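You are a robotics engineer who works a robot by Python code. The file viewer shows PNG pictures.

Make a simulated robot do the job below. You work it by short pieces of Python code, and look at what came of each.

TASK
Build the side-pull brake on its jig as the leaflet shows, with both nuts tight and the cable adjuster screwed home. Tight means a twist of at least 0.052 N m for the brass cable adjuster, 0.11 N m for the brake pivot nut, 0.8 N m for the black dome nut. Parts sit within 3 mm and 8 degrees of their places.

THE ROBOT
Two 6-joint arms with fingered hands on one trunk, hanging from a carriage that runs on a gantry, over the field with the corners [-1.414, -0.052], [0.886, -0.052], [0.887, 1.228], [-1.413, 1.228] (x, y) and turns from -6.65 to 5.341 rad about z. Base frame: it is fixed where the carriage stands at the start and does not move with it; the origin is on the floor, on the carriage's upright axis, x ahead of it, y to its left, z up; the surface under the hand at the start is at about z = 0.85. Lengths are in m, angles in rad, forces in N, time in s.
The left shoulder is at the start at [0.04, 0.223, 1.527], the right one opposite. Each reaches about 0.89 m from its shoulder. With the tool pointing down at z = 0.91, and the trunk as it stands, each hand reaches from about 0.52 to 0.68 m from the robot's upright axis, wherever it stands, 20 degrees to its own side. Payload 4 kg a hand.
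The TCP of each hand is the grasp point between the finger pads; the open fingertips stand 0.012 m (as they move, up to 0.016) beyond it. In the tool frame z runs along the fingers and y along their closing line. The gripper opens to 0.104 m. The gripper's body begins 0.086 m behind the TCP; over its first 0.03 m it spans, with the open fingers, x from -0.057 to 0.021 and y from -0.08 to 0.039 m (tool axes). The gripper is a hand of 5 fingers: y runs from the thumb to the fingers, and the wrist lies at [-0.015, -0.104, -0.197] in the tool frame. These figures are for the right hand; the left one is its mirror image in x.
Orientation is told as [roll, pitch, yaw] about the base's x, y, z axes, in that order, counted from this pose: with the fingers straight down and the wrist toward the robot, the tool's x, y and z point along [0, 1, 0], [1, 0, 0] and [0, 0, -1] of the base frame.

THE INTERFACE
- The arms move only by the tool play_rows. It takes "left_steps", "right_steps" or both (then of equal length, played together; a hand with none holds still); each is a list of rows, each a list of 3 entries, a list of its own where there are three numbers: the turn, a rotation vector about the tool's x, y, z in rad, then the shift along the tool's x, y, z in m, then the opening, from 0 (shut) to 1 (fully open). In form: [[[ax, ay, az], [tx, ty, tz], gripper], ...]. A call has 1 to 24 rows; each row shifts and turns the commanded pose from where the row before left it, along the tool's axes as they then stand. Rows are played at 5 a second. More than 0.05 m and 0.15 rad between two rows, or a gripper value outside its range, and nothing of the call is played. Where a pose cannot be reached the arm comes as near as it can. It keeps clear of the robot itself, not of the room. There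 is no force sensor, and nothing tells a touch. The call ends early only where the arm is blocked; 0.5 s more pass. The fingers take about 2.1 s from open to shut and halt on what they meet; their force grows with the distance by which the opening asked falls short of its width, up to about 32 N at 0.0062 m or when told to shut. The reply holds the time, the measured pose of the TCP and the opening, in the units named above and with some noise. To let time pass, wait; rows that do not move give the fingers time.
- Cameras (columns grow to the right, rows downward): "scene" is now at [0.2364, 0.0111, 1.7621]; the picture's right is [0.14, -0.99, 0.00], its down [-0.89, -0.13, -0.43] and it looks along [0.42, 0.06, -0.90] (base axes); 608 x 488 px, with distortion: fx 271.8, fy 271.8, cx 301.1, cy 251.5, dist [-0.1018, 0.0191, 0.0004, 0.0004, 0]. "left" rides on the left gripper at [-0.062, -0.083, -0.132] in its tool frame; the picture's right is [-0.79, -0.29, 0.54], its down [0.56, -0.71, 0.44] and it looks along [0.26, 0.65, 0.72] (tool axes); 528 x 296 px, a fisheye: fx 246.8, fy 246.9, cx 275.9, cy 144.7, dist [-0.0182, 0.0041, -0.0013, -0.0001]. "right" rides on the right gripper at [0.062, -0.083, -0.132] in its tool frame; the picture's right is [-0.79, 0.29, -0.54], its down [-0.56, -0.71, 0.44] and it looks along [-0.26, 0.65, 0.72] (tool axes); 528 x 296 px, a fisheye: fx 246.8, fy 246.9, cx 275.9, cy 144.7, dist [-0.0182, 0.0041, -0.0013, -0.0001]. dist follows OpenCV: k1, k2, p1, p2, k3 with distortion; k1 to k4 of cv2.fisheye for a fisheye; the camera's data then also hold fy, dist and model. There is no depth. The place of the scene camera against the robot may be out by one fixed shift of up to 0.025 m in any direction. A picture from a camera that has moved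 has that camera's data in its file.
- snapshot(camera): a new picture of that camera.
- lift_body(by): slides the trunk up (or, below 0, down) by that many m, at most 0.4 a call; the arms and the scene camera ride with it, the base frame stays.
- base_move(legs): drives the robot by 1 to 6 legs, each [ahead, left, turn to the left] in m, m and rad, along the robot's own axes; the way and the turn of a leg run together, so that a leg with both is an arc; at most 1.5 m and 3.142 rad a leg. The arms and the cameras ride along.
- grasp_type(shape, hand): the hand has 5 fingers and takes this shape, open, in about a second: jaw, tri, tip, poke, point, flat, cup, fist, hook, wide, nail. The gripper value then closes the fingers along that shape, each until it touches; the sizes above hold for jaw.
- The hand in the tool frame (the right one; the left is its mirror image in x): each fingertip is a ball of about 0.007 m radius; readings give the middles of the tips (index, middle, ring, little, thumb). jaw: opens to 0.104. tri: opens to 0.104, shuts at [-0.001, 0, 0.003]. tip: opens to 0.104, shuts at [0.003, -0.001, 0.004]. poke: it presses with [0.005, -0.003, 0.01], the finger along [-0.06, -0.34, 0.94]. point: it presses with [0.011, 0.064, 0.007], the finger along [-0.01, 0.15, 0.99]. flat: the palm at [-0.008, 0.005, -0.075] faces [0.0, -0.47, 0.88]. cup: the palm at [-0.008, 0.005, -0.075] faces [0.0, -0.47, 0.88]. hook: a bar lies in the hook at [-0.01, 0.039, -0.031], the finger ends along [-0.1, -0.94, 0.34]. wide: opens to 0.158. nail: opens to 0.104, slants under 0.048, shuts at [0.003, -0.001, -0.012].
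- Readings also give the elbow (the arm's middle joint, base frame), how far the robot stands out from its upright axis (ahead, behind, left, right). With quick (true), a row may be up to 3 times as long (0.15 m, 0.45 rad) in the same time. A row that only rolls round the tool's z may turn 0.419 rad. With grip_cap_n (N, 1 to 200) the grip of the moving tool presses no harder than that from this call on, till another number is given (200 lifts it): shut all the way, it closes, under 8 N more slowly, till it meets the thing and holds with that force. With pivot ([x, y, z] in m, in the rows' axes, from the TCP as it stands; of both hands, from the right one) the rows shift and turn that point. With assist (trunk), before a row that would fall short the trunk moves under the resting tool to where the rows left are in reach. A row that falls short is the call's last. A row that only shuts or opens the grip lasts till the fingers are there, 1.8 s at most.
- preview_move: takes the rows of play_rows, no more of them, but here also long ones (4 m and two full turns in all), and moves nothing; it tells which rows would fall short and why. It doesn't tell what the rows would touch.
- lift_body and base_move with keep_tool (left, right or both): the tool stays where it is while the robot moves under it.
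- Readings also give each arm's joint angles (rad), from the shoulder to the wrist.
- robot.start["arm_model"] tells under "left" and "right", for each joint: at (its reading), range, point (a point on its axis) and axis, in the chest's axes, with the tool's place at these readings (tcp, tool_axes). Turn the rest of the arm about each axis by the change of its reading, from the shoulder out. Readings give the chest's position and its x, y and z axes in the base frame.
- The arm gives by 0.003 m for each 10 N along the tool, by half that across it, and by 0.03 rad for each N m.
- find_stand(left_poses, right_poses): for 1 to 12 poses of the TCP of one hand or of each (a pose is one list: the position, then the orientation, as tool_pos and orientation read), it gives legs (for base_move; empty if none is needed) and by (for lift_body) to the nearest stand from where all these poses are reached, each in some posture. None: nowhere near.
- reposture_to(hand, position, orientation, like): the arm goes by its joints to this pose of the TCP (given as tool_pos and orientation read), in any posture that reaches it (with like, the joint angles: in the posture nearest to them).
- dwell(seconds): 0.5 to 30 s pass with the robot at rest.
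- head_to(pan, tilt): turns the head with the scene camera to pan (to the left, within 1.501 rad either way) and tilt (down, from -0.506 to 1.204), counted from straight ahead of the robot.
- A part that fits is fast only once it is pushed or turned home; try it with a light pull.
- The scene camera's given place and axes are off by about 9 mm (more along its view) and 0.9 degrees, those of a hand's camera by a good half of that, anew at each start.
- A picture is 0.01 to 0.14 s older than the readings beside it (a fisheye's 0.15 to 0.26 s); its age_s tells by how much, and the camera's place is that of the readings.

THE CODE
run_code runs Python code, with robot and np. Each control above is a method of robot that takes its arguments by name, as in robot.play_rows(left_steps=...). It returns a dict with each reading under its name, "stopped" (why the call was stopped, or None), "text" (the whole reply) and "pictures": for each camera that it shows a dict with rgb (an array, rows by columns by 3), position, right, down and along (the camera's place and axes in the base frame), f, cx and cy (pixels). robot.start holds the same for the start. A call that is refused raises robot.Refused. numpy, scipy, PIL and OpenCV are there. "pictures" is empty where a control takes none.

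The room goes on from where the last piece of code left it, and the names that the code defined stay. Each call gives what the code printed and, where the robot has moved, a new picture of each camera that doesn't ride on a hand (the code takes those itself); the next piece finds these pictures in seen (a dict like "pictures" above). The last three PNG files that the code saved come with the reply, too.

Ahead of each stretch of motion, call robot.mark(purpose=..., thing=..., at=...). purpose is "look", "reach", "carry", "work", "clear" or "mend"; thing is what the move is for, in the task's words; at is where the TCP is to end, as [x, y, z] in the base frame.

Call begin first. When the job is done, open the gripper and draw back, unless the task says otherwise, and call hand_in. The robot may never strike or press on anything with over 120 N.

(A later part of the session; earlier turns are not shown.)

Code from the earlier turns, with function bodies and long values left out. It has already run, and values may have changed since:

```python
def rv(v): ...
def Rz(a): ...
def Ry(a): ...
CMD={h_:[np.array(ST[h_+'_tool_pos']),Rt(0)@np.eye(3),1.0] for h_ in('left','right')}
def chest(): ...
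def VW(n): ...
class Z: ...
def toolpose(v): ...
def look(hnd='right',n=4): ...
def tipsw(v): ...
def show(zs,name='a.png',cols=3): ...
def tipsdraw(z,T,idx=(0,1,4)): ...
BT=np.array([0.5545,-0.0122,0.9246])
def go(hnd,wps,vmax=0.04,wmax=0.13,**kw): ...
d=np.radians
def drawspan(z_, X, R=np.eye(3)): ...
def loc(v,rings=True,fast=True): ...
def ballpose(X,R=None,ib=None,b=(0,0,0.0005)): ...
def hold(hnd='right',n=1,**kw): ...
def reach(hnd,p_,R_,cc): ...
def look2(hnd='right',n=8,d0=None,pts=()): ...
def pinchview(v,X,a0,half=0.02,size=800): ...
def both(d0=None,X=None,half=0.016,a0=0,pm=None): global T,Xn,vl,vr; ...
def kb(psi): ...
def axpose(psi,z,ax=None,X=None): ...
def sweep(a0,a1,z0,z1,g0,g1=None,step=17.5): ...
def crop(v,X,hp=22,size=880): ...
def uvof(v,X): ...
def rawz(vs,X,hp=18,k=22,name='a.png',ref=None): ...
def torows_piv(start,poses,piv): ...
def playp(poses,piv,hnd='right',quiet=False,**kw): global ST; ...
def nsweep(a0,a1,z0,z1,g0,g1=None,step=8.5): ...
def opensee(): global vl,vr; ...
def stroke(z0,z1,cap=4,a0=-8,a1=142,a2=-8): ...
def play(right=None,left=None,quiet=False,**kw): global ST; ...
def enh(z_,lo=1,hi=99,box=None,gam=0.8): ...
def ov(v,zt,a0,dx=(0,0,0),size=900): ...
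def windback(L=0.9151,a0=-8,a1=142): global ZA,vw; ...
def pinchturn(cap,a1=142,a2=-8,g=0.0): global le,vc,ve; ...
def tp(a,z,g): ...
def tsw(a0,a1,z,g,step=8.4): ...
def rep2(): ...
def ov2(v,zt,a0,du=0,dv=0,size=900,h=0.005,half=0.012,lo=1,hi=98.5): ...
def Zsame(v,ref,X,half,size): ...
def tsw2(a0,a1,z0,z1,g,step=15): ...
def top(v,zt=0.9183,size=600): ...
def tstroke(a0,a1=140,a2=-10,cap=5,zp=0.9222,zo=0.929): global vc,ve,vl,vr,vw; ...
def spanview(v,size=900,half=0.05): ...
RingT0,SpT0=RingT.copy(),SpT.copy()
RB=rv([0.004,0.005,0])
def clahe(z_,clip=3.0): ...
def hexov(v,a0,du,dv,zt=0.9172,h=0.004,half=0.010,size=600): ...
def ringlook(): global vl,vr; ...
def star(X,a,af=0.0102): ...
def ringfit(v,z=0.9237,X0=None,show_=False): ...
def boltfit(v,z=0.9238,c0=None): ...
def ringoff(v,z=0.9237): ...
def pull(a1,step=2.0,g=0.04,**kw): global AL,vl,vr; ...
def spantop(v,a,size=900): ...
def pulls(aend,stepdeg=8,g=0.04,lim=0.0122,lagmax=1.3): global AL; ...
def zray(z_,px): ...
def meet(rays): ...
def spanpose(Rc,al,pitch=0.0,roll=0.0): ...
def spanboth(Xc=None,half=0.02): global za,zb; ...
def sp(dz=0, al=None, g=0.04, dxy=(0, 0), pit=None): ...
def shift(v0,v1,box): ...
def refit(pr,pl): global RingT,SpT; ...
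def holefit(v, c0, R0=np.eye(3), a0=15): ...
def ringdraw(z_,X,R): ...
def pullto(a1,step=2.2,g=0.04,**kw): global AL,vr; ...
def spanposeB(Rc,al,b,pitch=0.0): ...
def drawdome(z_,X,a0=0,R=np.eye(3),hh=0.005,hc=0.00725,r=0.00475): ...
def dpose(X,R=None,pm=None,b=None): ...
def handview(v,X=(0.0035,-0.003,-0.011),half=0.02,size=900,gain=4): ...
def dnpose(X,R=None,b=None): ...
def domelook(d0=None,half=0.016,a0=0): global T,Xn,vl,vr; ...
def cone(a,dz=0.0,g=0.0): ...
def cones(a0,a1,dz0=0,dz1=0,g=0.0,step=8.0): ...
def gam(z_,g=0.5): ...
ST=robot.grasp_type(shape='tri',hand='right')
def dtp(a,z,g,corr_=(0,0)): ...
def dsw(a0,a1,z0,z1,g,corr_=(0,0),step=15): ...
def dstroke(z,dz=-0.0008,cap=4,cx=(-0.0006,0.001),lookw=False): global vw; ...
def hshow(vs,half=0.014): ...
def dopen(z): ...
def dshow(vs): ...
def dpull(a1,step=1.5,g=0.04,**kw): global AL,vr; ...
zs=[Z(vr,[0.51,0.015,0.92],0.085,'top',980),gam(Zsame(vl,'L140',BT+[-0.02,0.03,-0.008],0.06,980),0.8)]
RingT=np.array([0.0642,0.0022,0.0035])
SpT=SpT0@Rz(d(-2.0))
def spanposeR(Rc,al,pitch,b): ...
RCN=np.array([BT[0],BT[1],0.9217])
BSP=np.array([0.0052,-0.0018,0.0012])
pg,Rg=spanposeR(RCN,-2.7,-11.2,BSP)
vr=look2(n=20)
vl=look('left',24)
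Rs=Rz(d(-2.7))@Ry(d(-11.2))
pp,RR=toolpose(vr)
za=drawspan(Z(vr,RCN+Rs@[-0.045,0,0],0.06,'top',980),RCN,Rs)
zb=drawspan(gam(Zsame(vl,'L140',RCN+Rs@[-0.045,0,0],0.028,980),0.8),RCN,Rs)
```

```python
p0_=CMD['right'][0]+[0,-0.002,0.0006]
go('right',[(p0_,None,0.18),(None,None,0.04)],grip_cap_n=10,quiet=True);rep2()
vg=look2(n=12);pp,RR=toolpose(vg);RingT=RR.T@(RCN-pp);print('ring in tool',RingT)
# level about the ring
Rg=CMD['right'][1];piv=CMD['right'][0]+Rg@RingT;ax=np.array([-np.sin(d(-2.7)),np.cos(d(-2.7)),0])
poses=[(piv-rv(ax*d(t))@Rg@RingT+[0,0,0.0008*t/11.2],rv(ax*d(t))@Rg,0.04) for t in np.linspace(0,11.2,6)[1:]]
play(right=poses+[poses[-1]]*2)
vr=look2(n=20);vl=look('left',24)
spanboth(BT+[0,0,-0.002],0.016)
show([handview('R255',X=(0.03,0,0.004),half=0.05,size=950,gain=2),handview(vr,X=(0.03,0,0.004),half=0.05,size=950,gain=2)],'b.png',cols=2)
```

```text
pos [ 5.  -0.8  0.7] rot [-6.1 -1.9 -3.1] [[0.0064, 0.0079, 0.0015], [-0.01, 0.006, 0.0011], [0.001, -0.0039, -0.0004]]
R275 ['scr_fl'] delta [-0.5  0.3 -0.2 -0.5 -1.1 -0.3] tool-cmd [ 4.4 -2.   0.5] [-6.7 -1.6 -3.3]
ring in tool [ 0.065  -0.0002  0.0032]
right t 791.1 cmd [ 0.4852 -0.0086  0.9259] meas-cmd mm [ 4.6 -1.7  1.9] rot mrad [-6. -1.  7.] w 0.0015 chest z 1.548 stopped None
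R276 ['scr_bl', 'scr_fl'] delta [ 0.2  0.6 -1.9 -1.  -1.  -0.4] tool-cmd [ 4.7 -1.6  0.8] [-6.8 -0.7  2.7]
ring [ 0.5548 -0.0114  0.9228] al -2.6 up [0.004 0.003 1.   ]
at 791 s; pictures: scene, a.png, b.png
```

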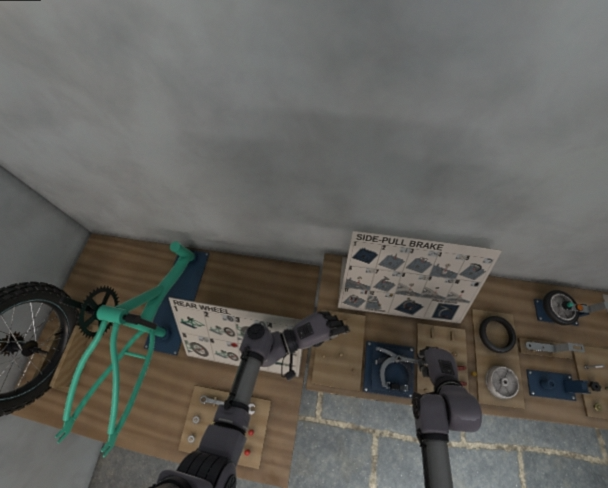

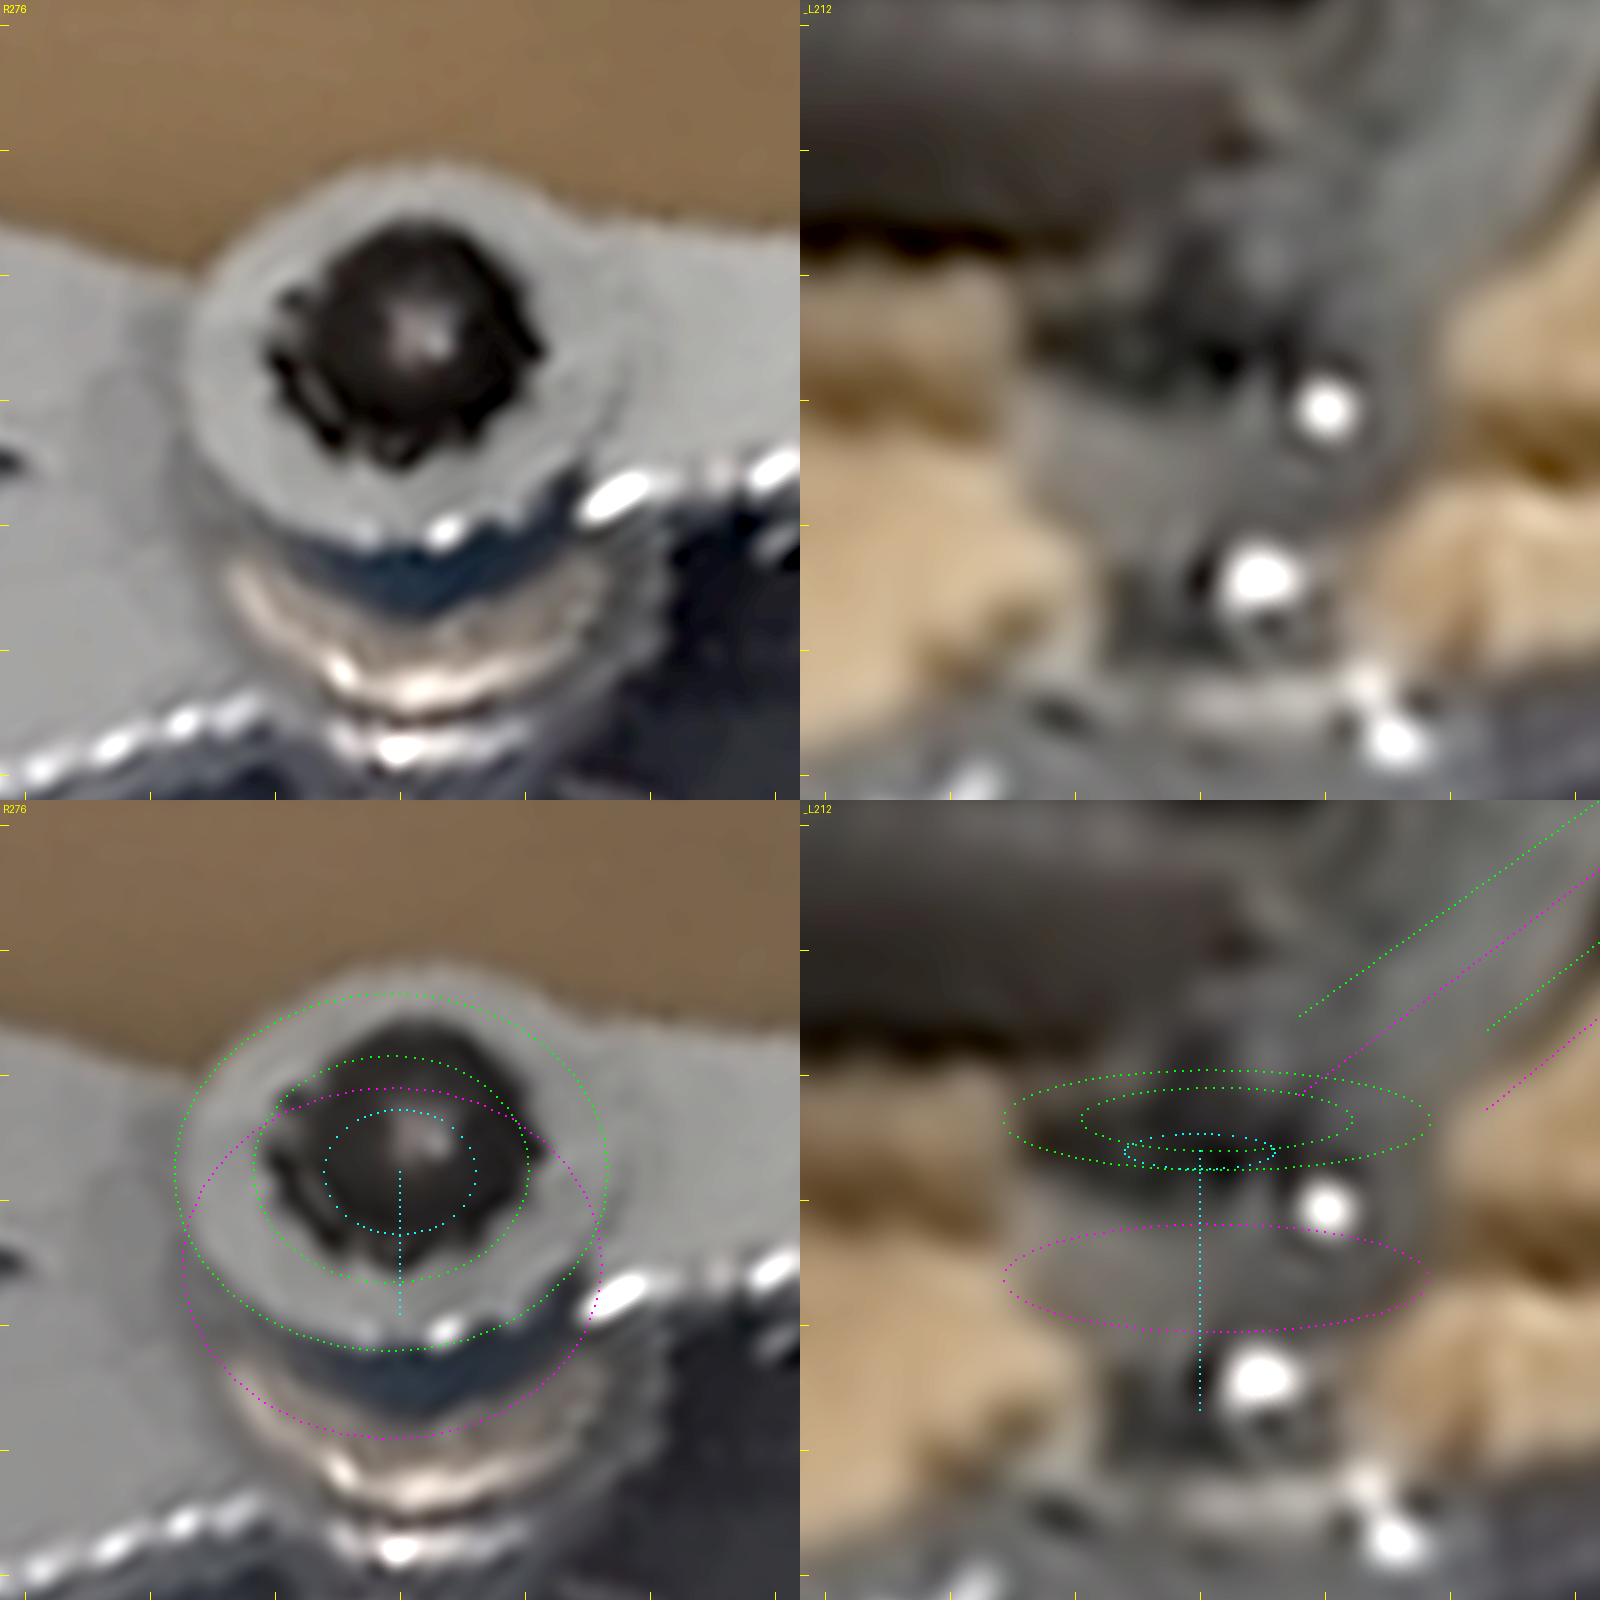

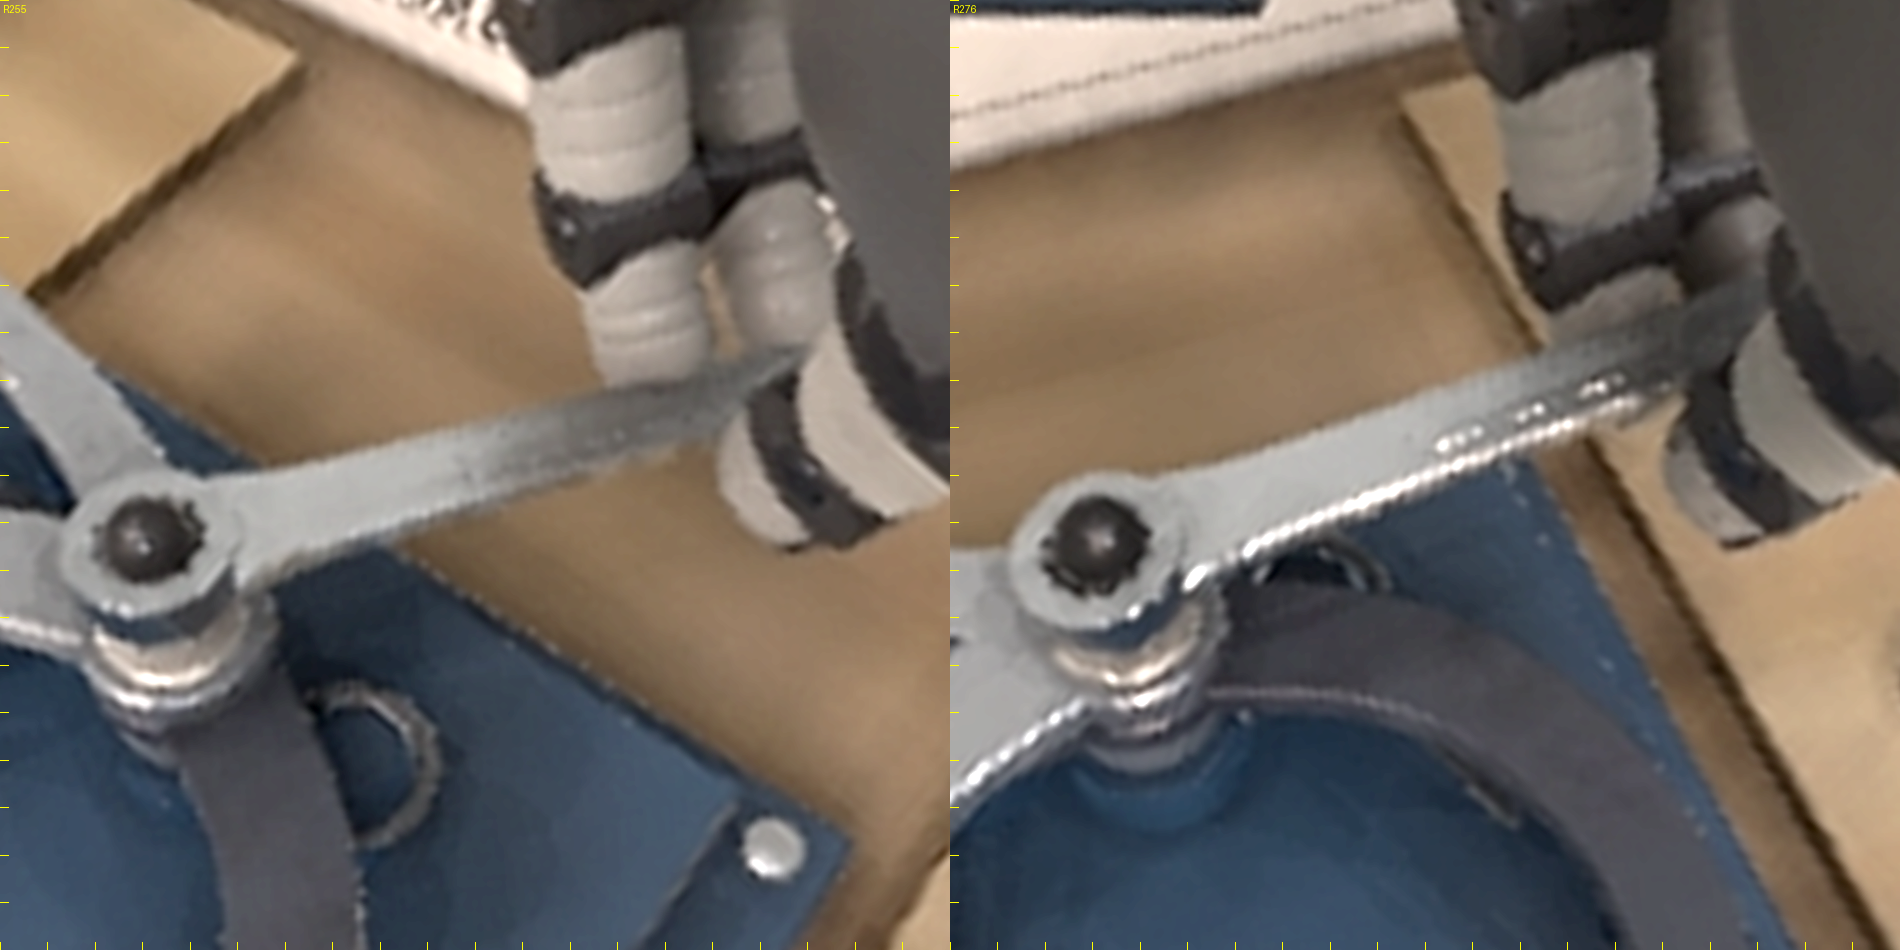

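```python
def about(t,dz=0,g=0.04):
    Rr=rv(ax*d(t))@Rg;return (piv-Rr@RingT+[0,0,dz],Rr,g)
poses=[about(t) for t in np.linspace(11.2,0,5)[1:]]+[about(0,-0.003),about(0,-0.006),about(0,-0.006)]
play(right=poses+[about(0,-0.006,0.17)],quiet=True)
play(right=[about(0,-0.002,0.17),about(0,0.0026,0.15),about(0,0.0026,0.15),about(0,0.0026,0.15)])
vr=look2(n=20);vl=look('left',30)
Rs=Rz(d(-2.7))@Ry(d(-11.2));pp,RR=toolpose(vr);print('ring in tool',RR.T@(RCN-pp),'handle at grip in tool',RR.T@(RCN+Rs@[-0.066,0,0]-pp))
za=drawspan(Z(vr,RCN+Rs@[-0.045,0,0],0.06,'top',980),RCN,Rs);zb=gam(Zsame(vl,'L140',RCN+Rs@[-0.06,0,0],0.025,980),0.8);tipsdraw(za,tipsw(vr));zb.dot(RCN+Rs@[-0.066,0,0],(255,255,0))
zc_=gam(Zsame('L210','L140',RCN+Rs@[-0.06,0,0],0.025,980),0.8);zd=gam(Zsame('L211','L140',RCN+Rs@[-0.06,0,0],0.025,980),0.8)
for z_ in (zc_,zd):z_.dot(RCN+Rs@[-0.066,0,0],(255,255,0))
show([za,zb,zc_,zd],cols=2)
```

```text
right t 794.7 cmd [ 0.4857 -0.0087  0.915 ] meas-cmd mm [4.5 0.2 0.8] rot mrad [-5. -2.  5.] w 0.0158 chest z 1.548 stopped None
R277 ['scr_fl'] delta [-0.7  0.9 -0.3 -1.5 -1.6 -0.8] tool-cmd [ 4.4 -2.6  1.6] [-5.7  0.1  3.1]
ring in tool [ 0.0643 -0.0006  0.0068] handle at grip in tool [-0.0016 -0.0025  0.0075]
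at 795 s; pictures: scene, a.png
```

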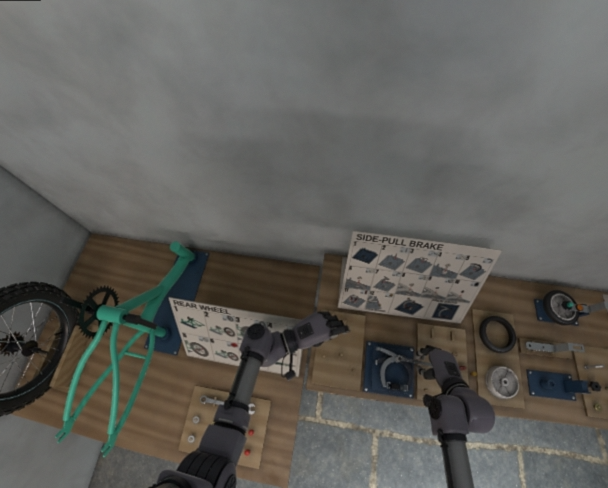

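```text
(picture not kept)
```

```python
go('right',[(None,None,0.04)],grip_cap_n=8,quiet=True);rep2();print(ST['right_width'])
vr=look2(n=16);vl=look('left',24)
show([handview('R255',X=(0.03,0,0.004),half=0.05,size=950,gain=2),handview(vr,X=(0.03,0,0.004),half=0.05,size=950,gain=2),handview('R182',X=(0.03,0,0.004),half=0.05,size=950,gain=2),gam(Zsame(vl,'L140',RCN+Rs@[-0.04,0,0],0.025,950),0.8)],'a.png',cols=2)
```

```text
pos [ 6.1 -1.1  2.3] rot [-5.6 -1.2  3.6] [[0.0063, 0.01, 0.0027], [-0.01, 0.0102, 0.0043], [0.0006, -0.01, 0.0013]]
0.0087
R278 ['scr_fl'] delta [-0.5  0.9 -0.2 -1.5 -1.  -0.8] tool-cmd [ 4.4 -2.1  1.6] [-6.1 -0.3  3.4]
at 796 s; pictures: scene, a.png
```

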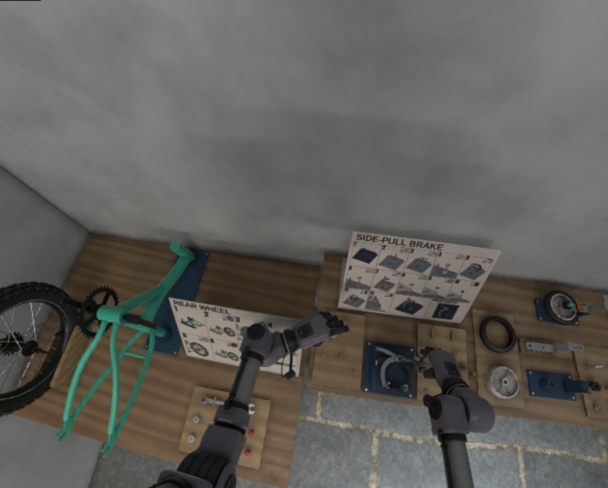

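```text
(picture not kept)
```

```python
pp,RR=toolpose(vr);RCN=np.array([BT[0]+0.0002,BT[1],0.9246]);RingT=RR.T@(RCN-pp);SpT=RR.T@Rz(d(-3.5))@Ry(d(-13.2));print(RingT)
Rg=CMD['right'][1];piv=CMD['right'][0]+Rg@RingT
poses=[about(t) for t in np.linspace(0,13.2,7)[1:]]
play(right=poses+[poses[-1]]*2)
vr=look2(n=20);vl=look('left',24)
spanboth(BT+[0,0,0.0],0.016)
show([spanview(vr,950,0.05),gam(Zsame(vl,'L140',RCN+[-0.04,0,0],0.03,950),0.8)],'b.png',cols=2);print(np.array(ST['right_fingertips'])[[0,1,4]])
```

```text
[0.065  0.0001 0.0039]
right t 797.9 cmd [ 0.4855 -0.0087  0.93  ] meas-cmd mm [ 4.3 -1.5  0.9] rot mrad [-5.  4.  5.] w 0.0087 chest z 1.548 stopped None
R279 ['scr_bl', 'scr_fl'] delta [-0.1  0.5 -1.  -0.9 -0.9 -0.5] tool-cmd [ 4.2 -1.1  1.6] [-7.3  4.7  3.1]
ring [ 0.5544 -0.0113  0.9243] al -3.6 up [0.005 0.005 1.   ]
[[ 0.0063  0.01    0.0027]
 [-0.01    0.0102  0.0043]
 [ 0.0006 -0.01    0.0013]]
at 798 s; pictures: scene, a.png, b.png
```

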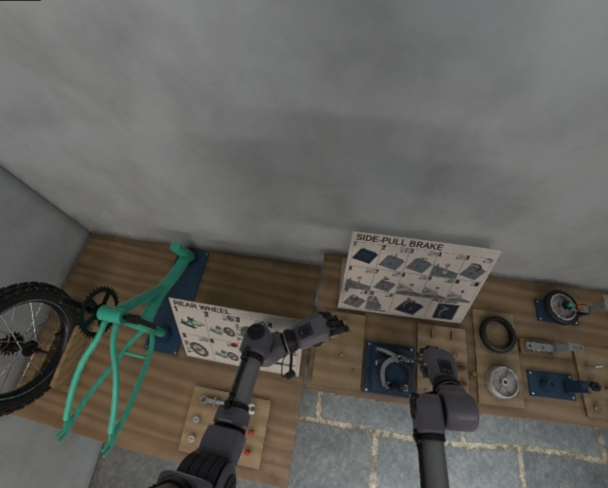

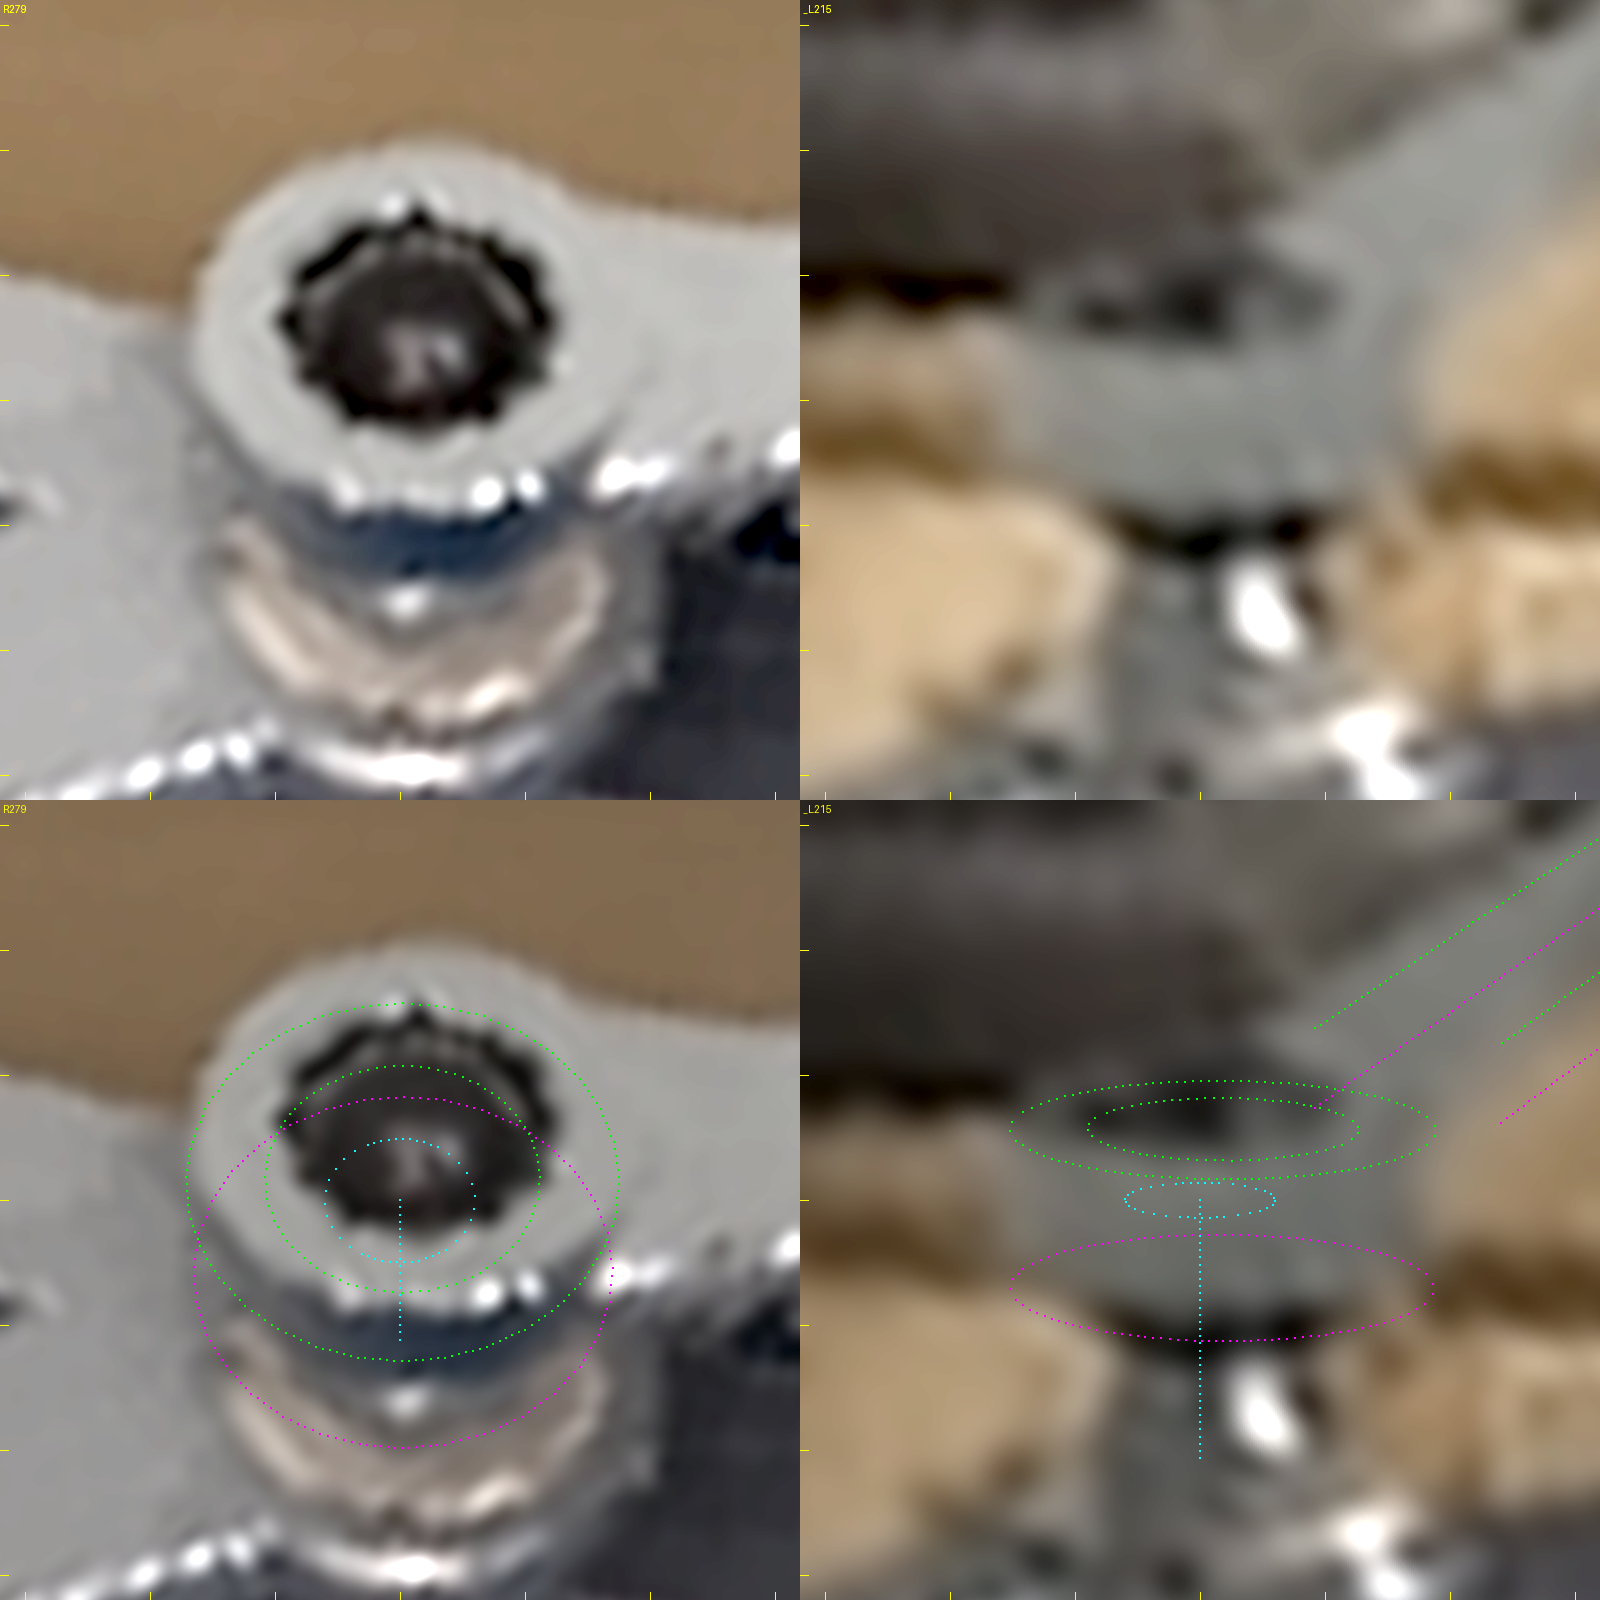

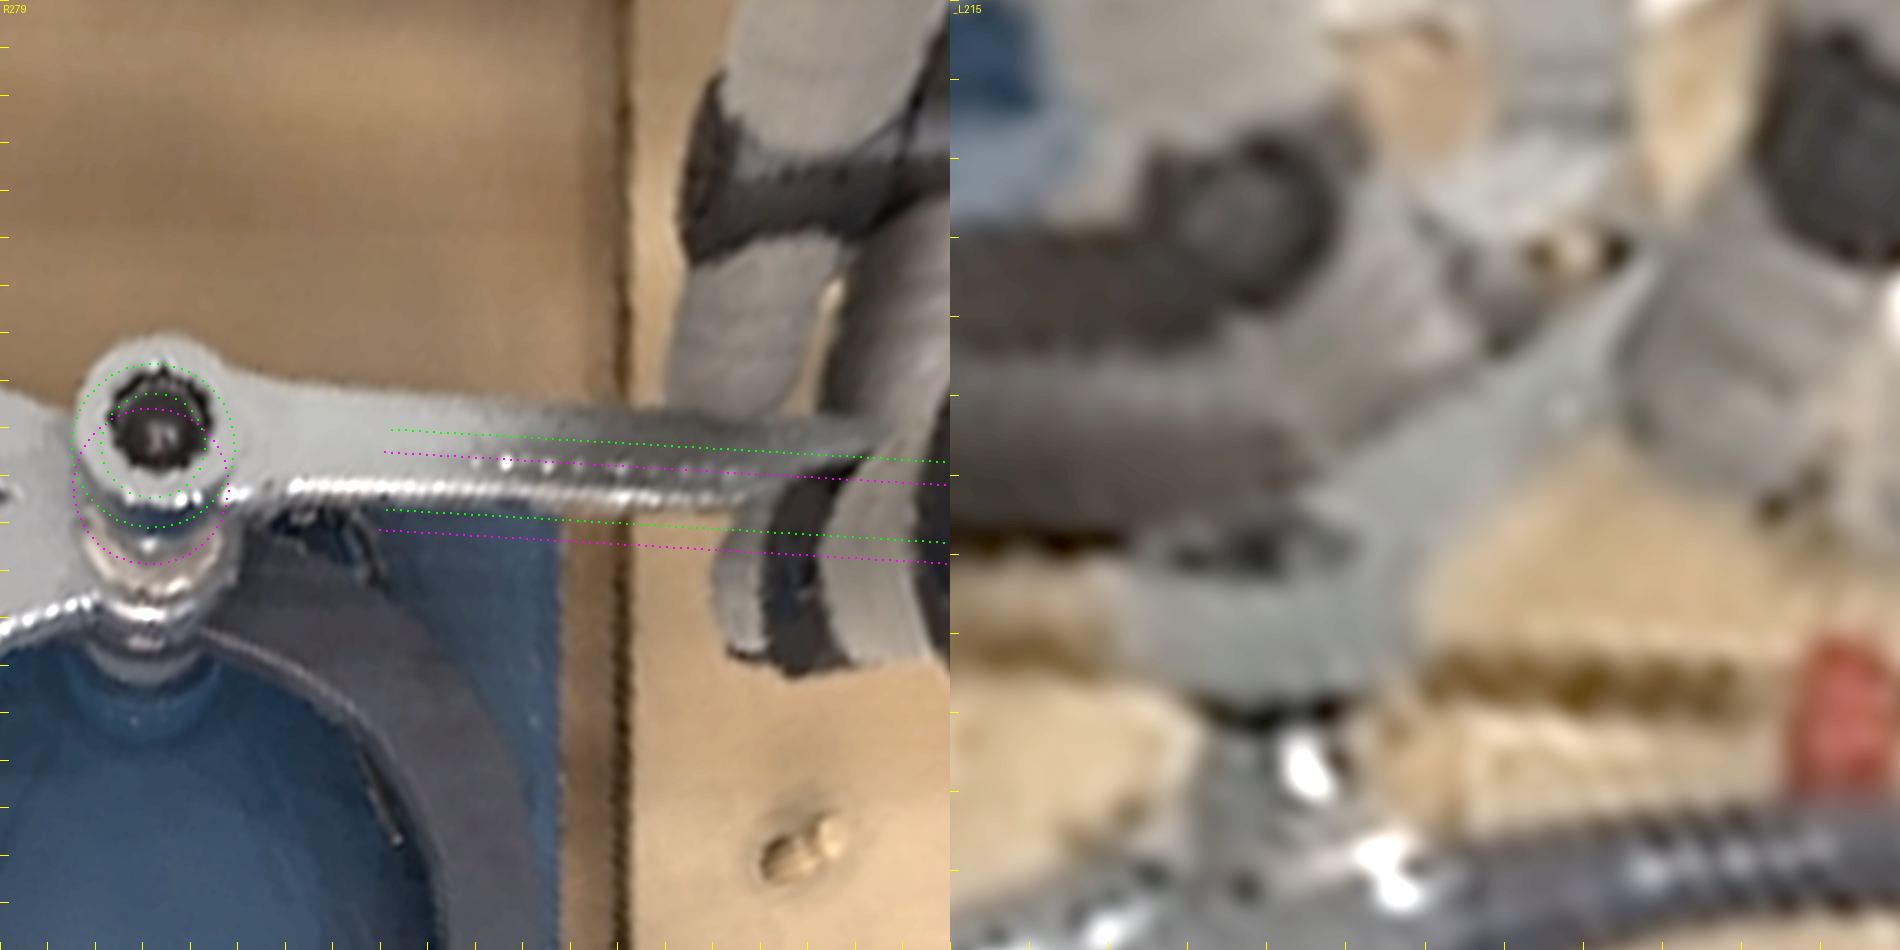

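```python
vlev=vr
Rg=CMD['right'][1];piv=CMD['right'][0]+Rg@RingT
def yawabout(t,dz=0,g=0.04,dxy=(0,0)):
    Rr=Rz(d(t))@Rg;return (piv-Rr@RingT+[dxy[0],dxy[1],dz],Rr,g)
poses=[yawabout(-1.5,0.001,dxy=(0,0.0004)),yawabout(-3,0.0025,dxy=(0,0.0006)),yawabout(-3,0.0045,dxy=(0,0.0006)),yawabout(-3,0.0045,dxy=(0,0.0006))]
play(right=poses,quiet=True,grip_cap_n=10)
vr=look2(n=12);vl=look('left',20)
show([handview(vlev,X=(0.035,0,0.004),half=0.045,size=650,gain=2),handview(vr,X=(0.035,0,0.004),half=0.045,size=650,gain=2),gam(Zsame(vl,'L140',BT,0.02,650),0.8)],cols=3);print(np.array(ST['right_fingertips'])[[0,1,4]])
```

```text
R280 ['scr_bl', 'scr_fl'] delta [-0.1  0.3 -0.8 -0.3 -1.1 -1.1] tool-cmd [ 4.3 -1.7  0.1] [-5.9 -1.5  1.2]
[[ 0.0063  0.01    0.0027]
 [-0.01    0.0102  0.0043]
 [ 0.0006 -0.01    0.0013]]
at 799 s; pictures: scene, a.png
```

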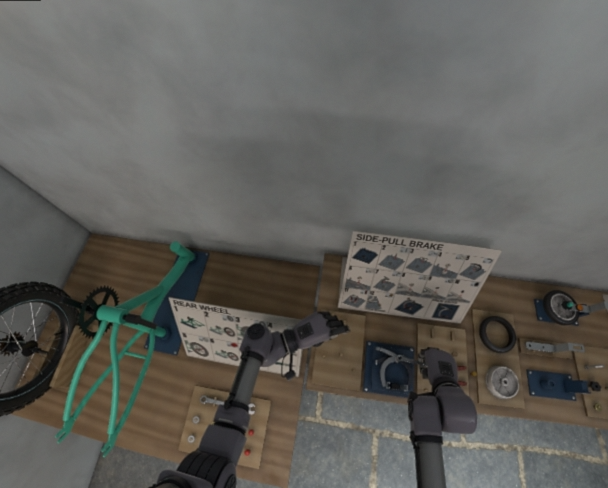

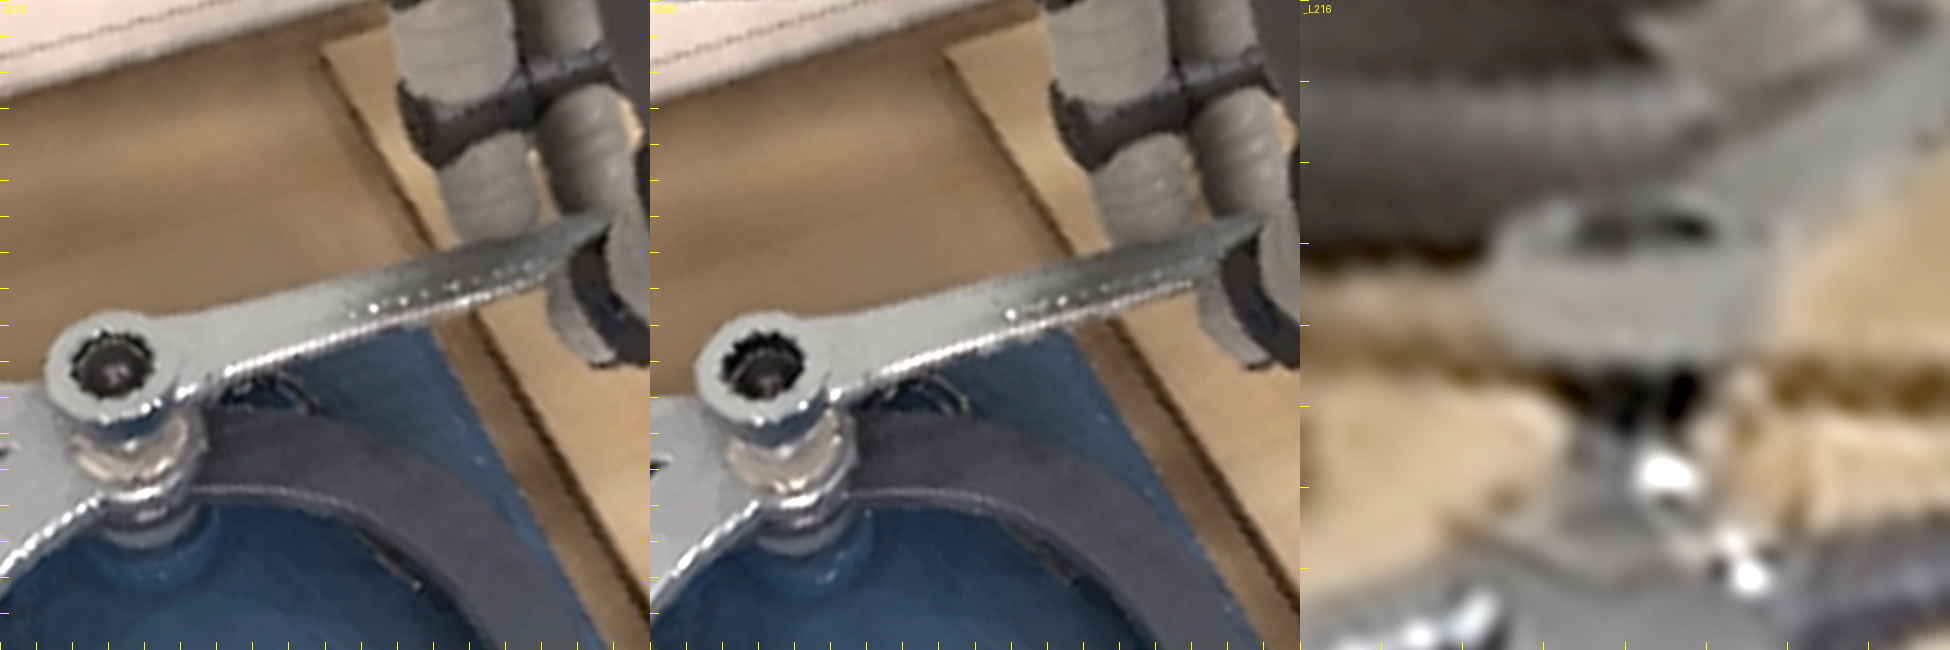

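```python
play(right=[yawabout(-3,0.009,dxy=(0,0.0006)),yawabout(-3,0.015,dxy=(0,0.0006)),yawabout(0,0.021,dxy=(0,0.0006)),yawabout(3,0.024,dxy=(0,0.0006))]+[yawabout(3,0.024,dxy=(0,0.0006))]*2,quiet=True)
v1=look2(n=30);vl1=look('left',30)
pp,RR=toolpose(v1);RingT=RingT+RR.T@np.array([-0.0003,-0.0016,0.0008]);SpT=SpT@Rz(d(1.0))
zs=[gam(Z(v1,[BT[0],BT[1],0.921],0.012,'side',650,gain=2.2),0.7),gam(Zsame(vl1,'L140',BT+[0,0.001,-0.004],0.012,650),0.7),gam(Zsame('L203','L140',BT+[0,0.001,-0.004],0.012,650),0.7)]
for v in ('R248','R252','R179'):zs.append(gam(Z(v,[BT[0],BT[1],0.921],0.012,'side',650,gain=2.2),0.7))
dd=VW(v1)['position']-BT;print(np.degrees(np.arctan2(dd[1],dd[0])))
show(zs,cols=3)
```

```text
R281 ['scr_bl', 'scr_fl'] delta [ 0.   0.7 -0.8 -1.2 -0.6 -0.8] tool-cmd [ 5.  -0.7  0.5] [-6.3 -3.2 -3.8]
89.31933696717199
at 800 s; pictures: scene, a.png
```

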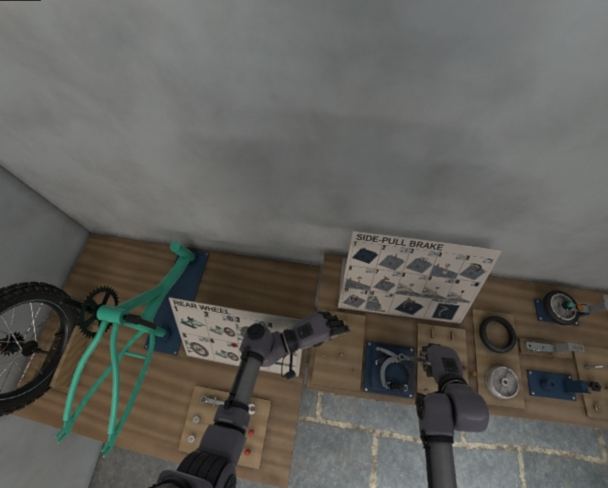

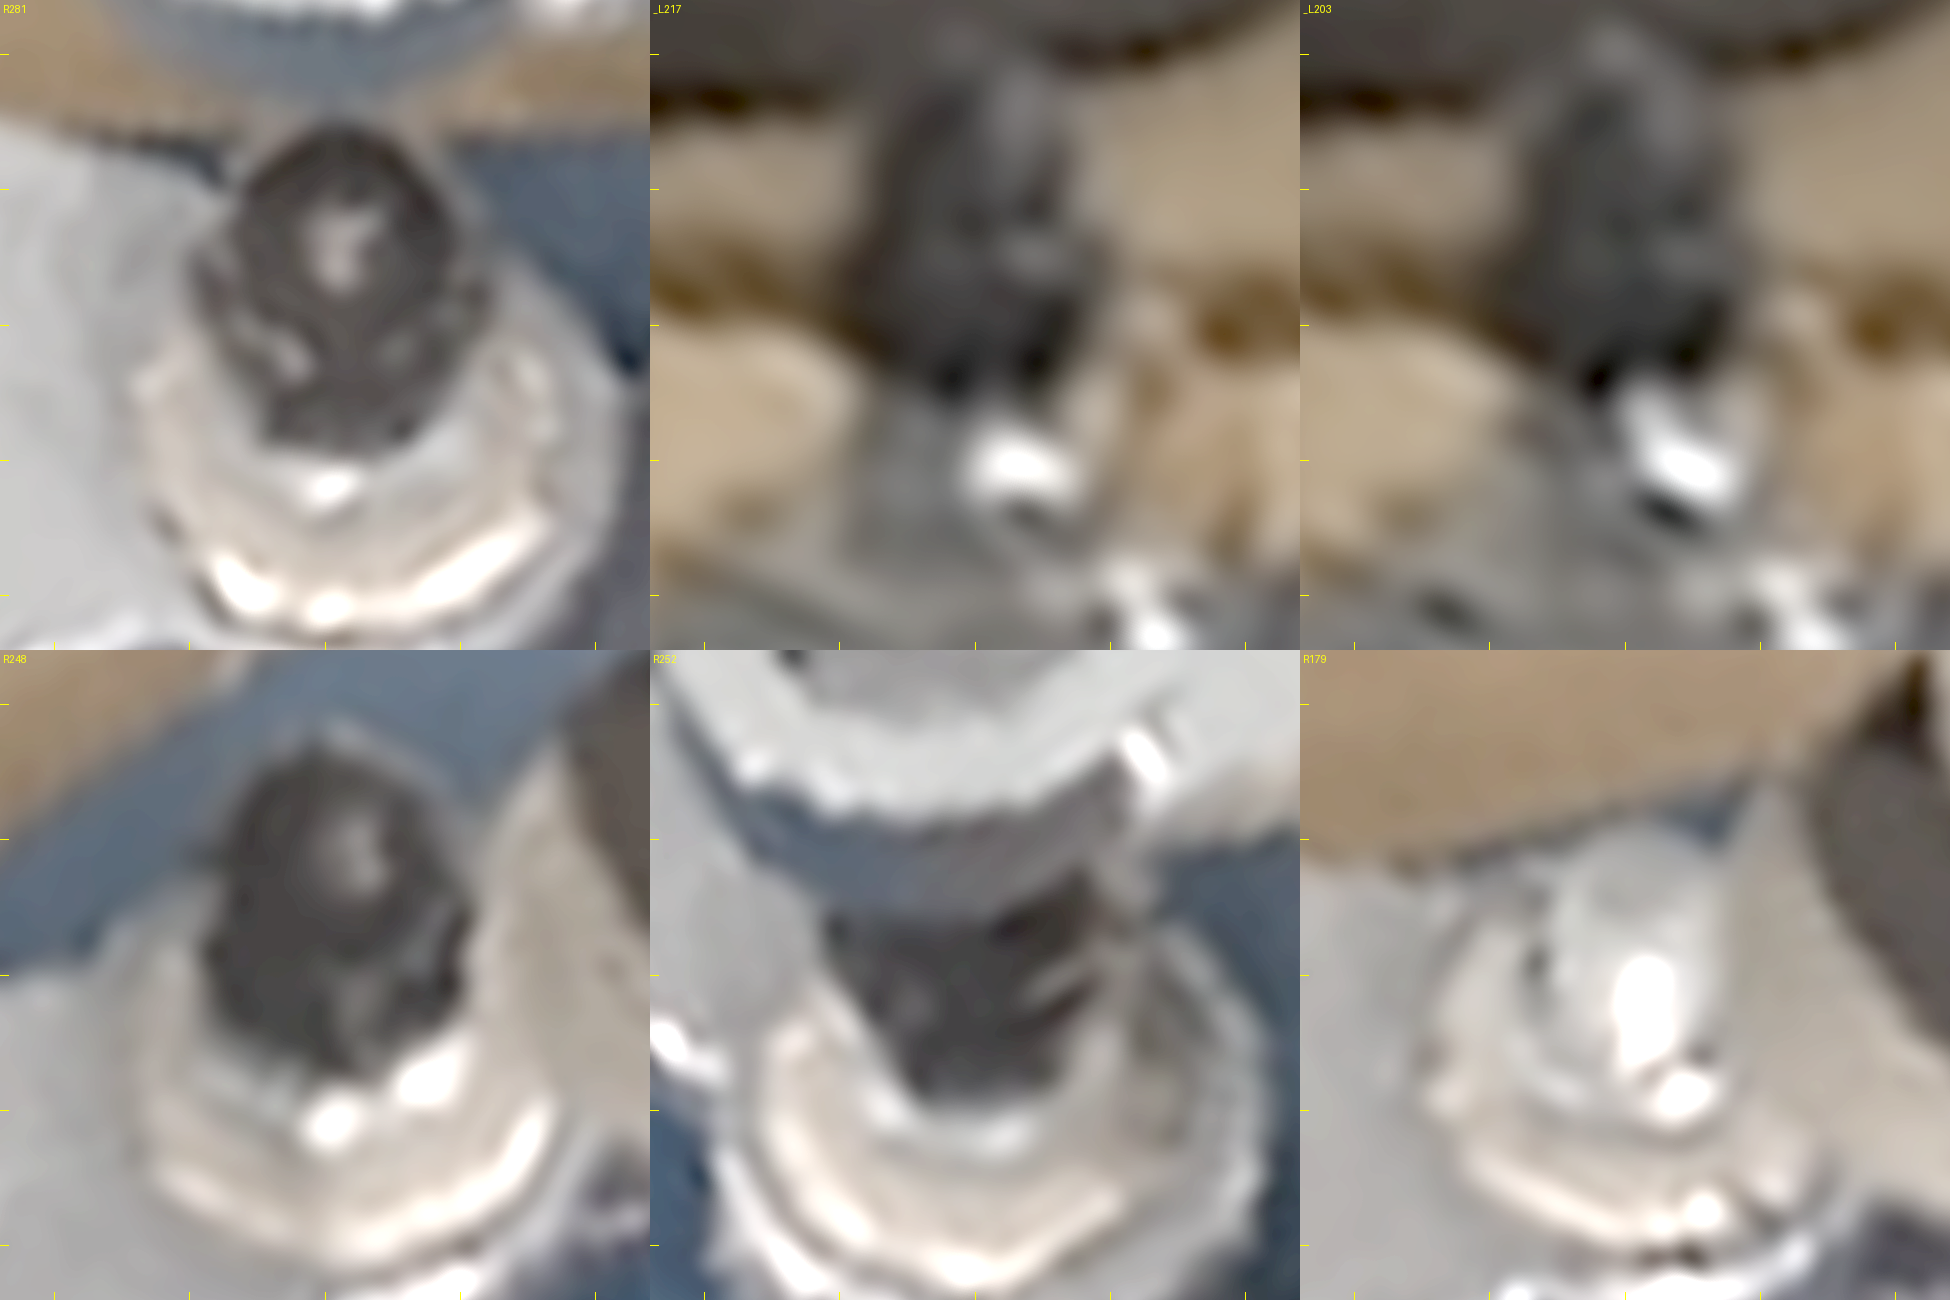

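```python
robot.mark(purpose='work',thing='black dome nut',at=spanpose([BT[0],BT[1],0.924],d(55))[0].tolist())
RC=np.array([BT[0]-0.001,BT[1]-0.0008,0.9243-0.0018]);AL=0.0;PIT=0.0
poses=[sp(0.024-0.006*(i/8)**2,55*i/8) for i in range(1,9)]+[sp(0.0135,55),sp(0.0105,55)];AL=55
play(right=poses+[poses[-1]]*2)
vr=look2(n=20);vl=look('left',24)
spanboth(BT+[0,0,0.005],0.016)
```

```text
right t 802.7 cmd [ 0.5128 -0.066   0.9406] meas-cmd mm [5.7 0.2 2.3] rot mrad [-10.   1.  -2.] w 0.009 chest z 1.548 stopped None
R282 ['scr_br', 'scr_fr'] delta [ 0.1 -0.4  0.1  0.8  0.1 -0.6] tool-cmd [5.1 0.6 1.1] [-10.8   1.8  -0. ]
ring [ 0.555  -0.0128  0.9349] al 55.0 up [0.007 0.007 1.   ]
at 803 s; pictures: scene, a.png
```

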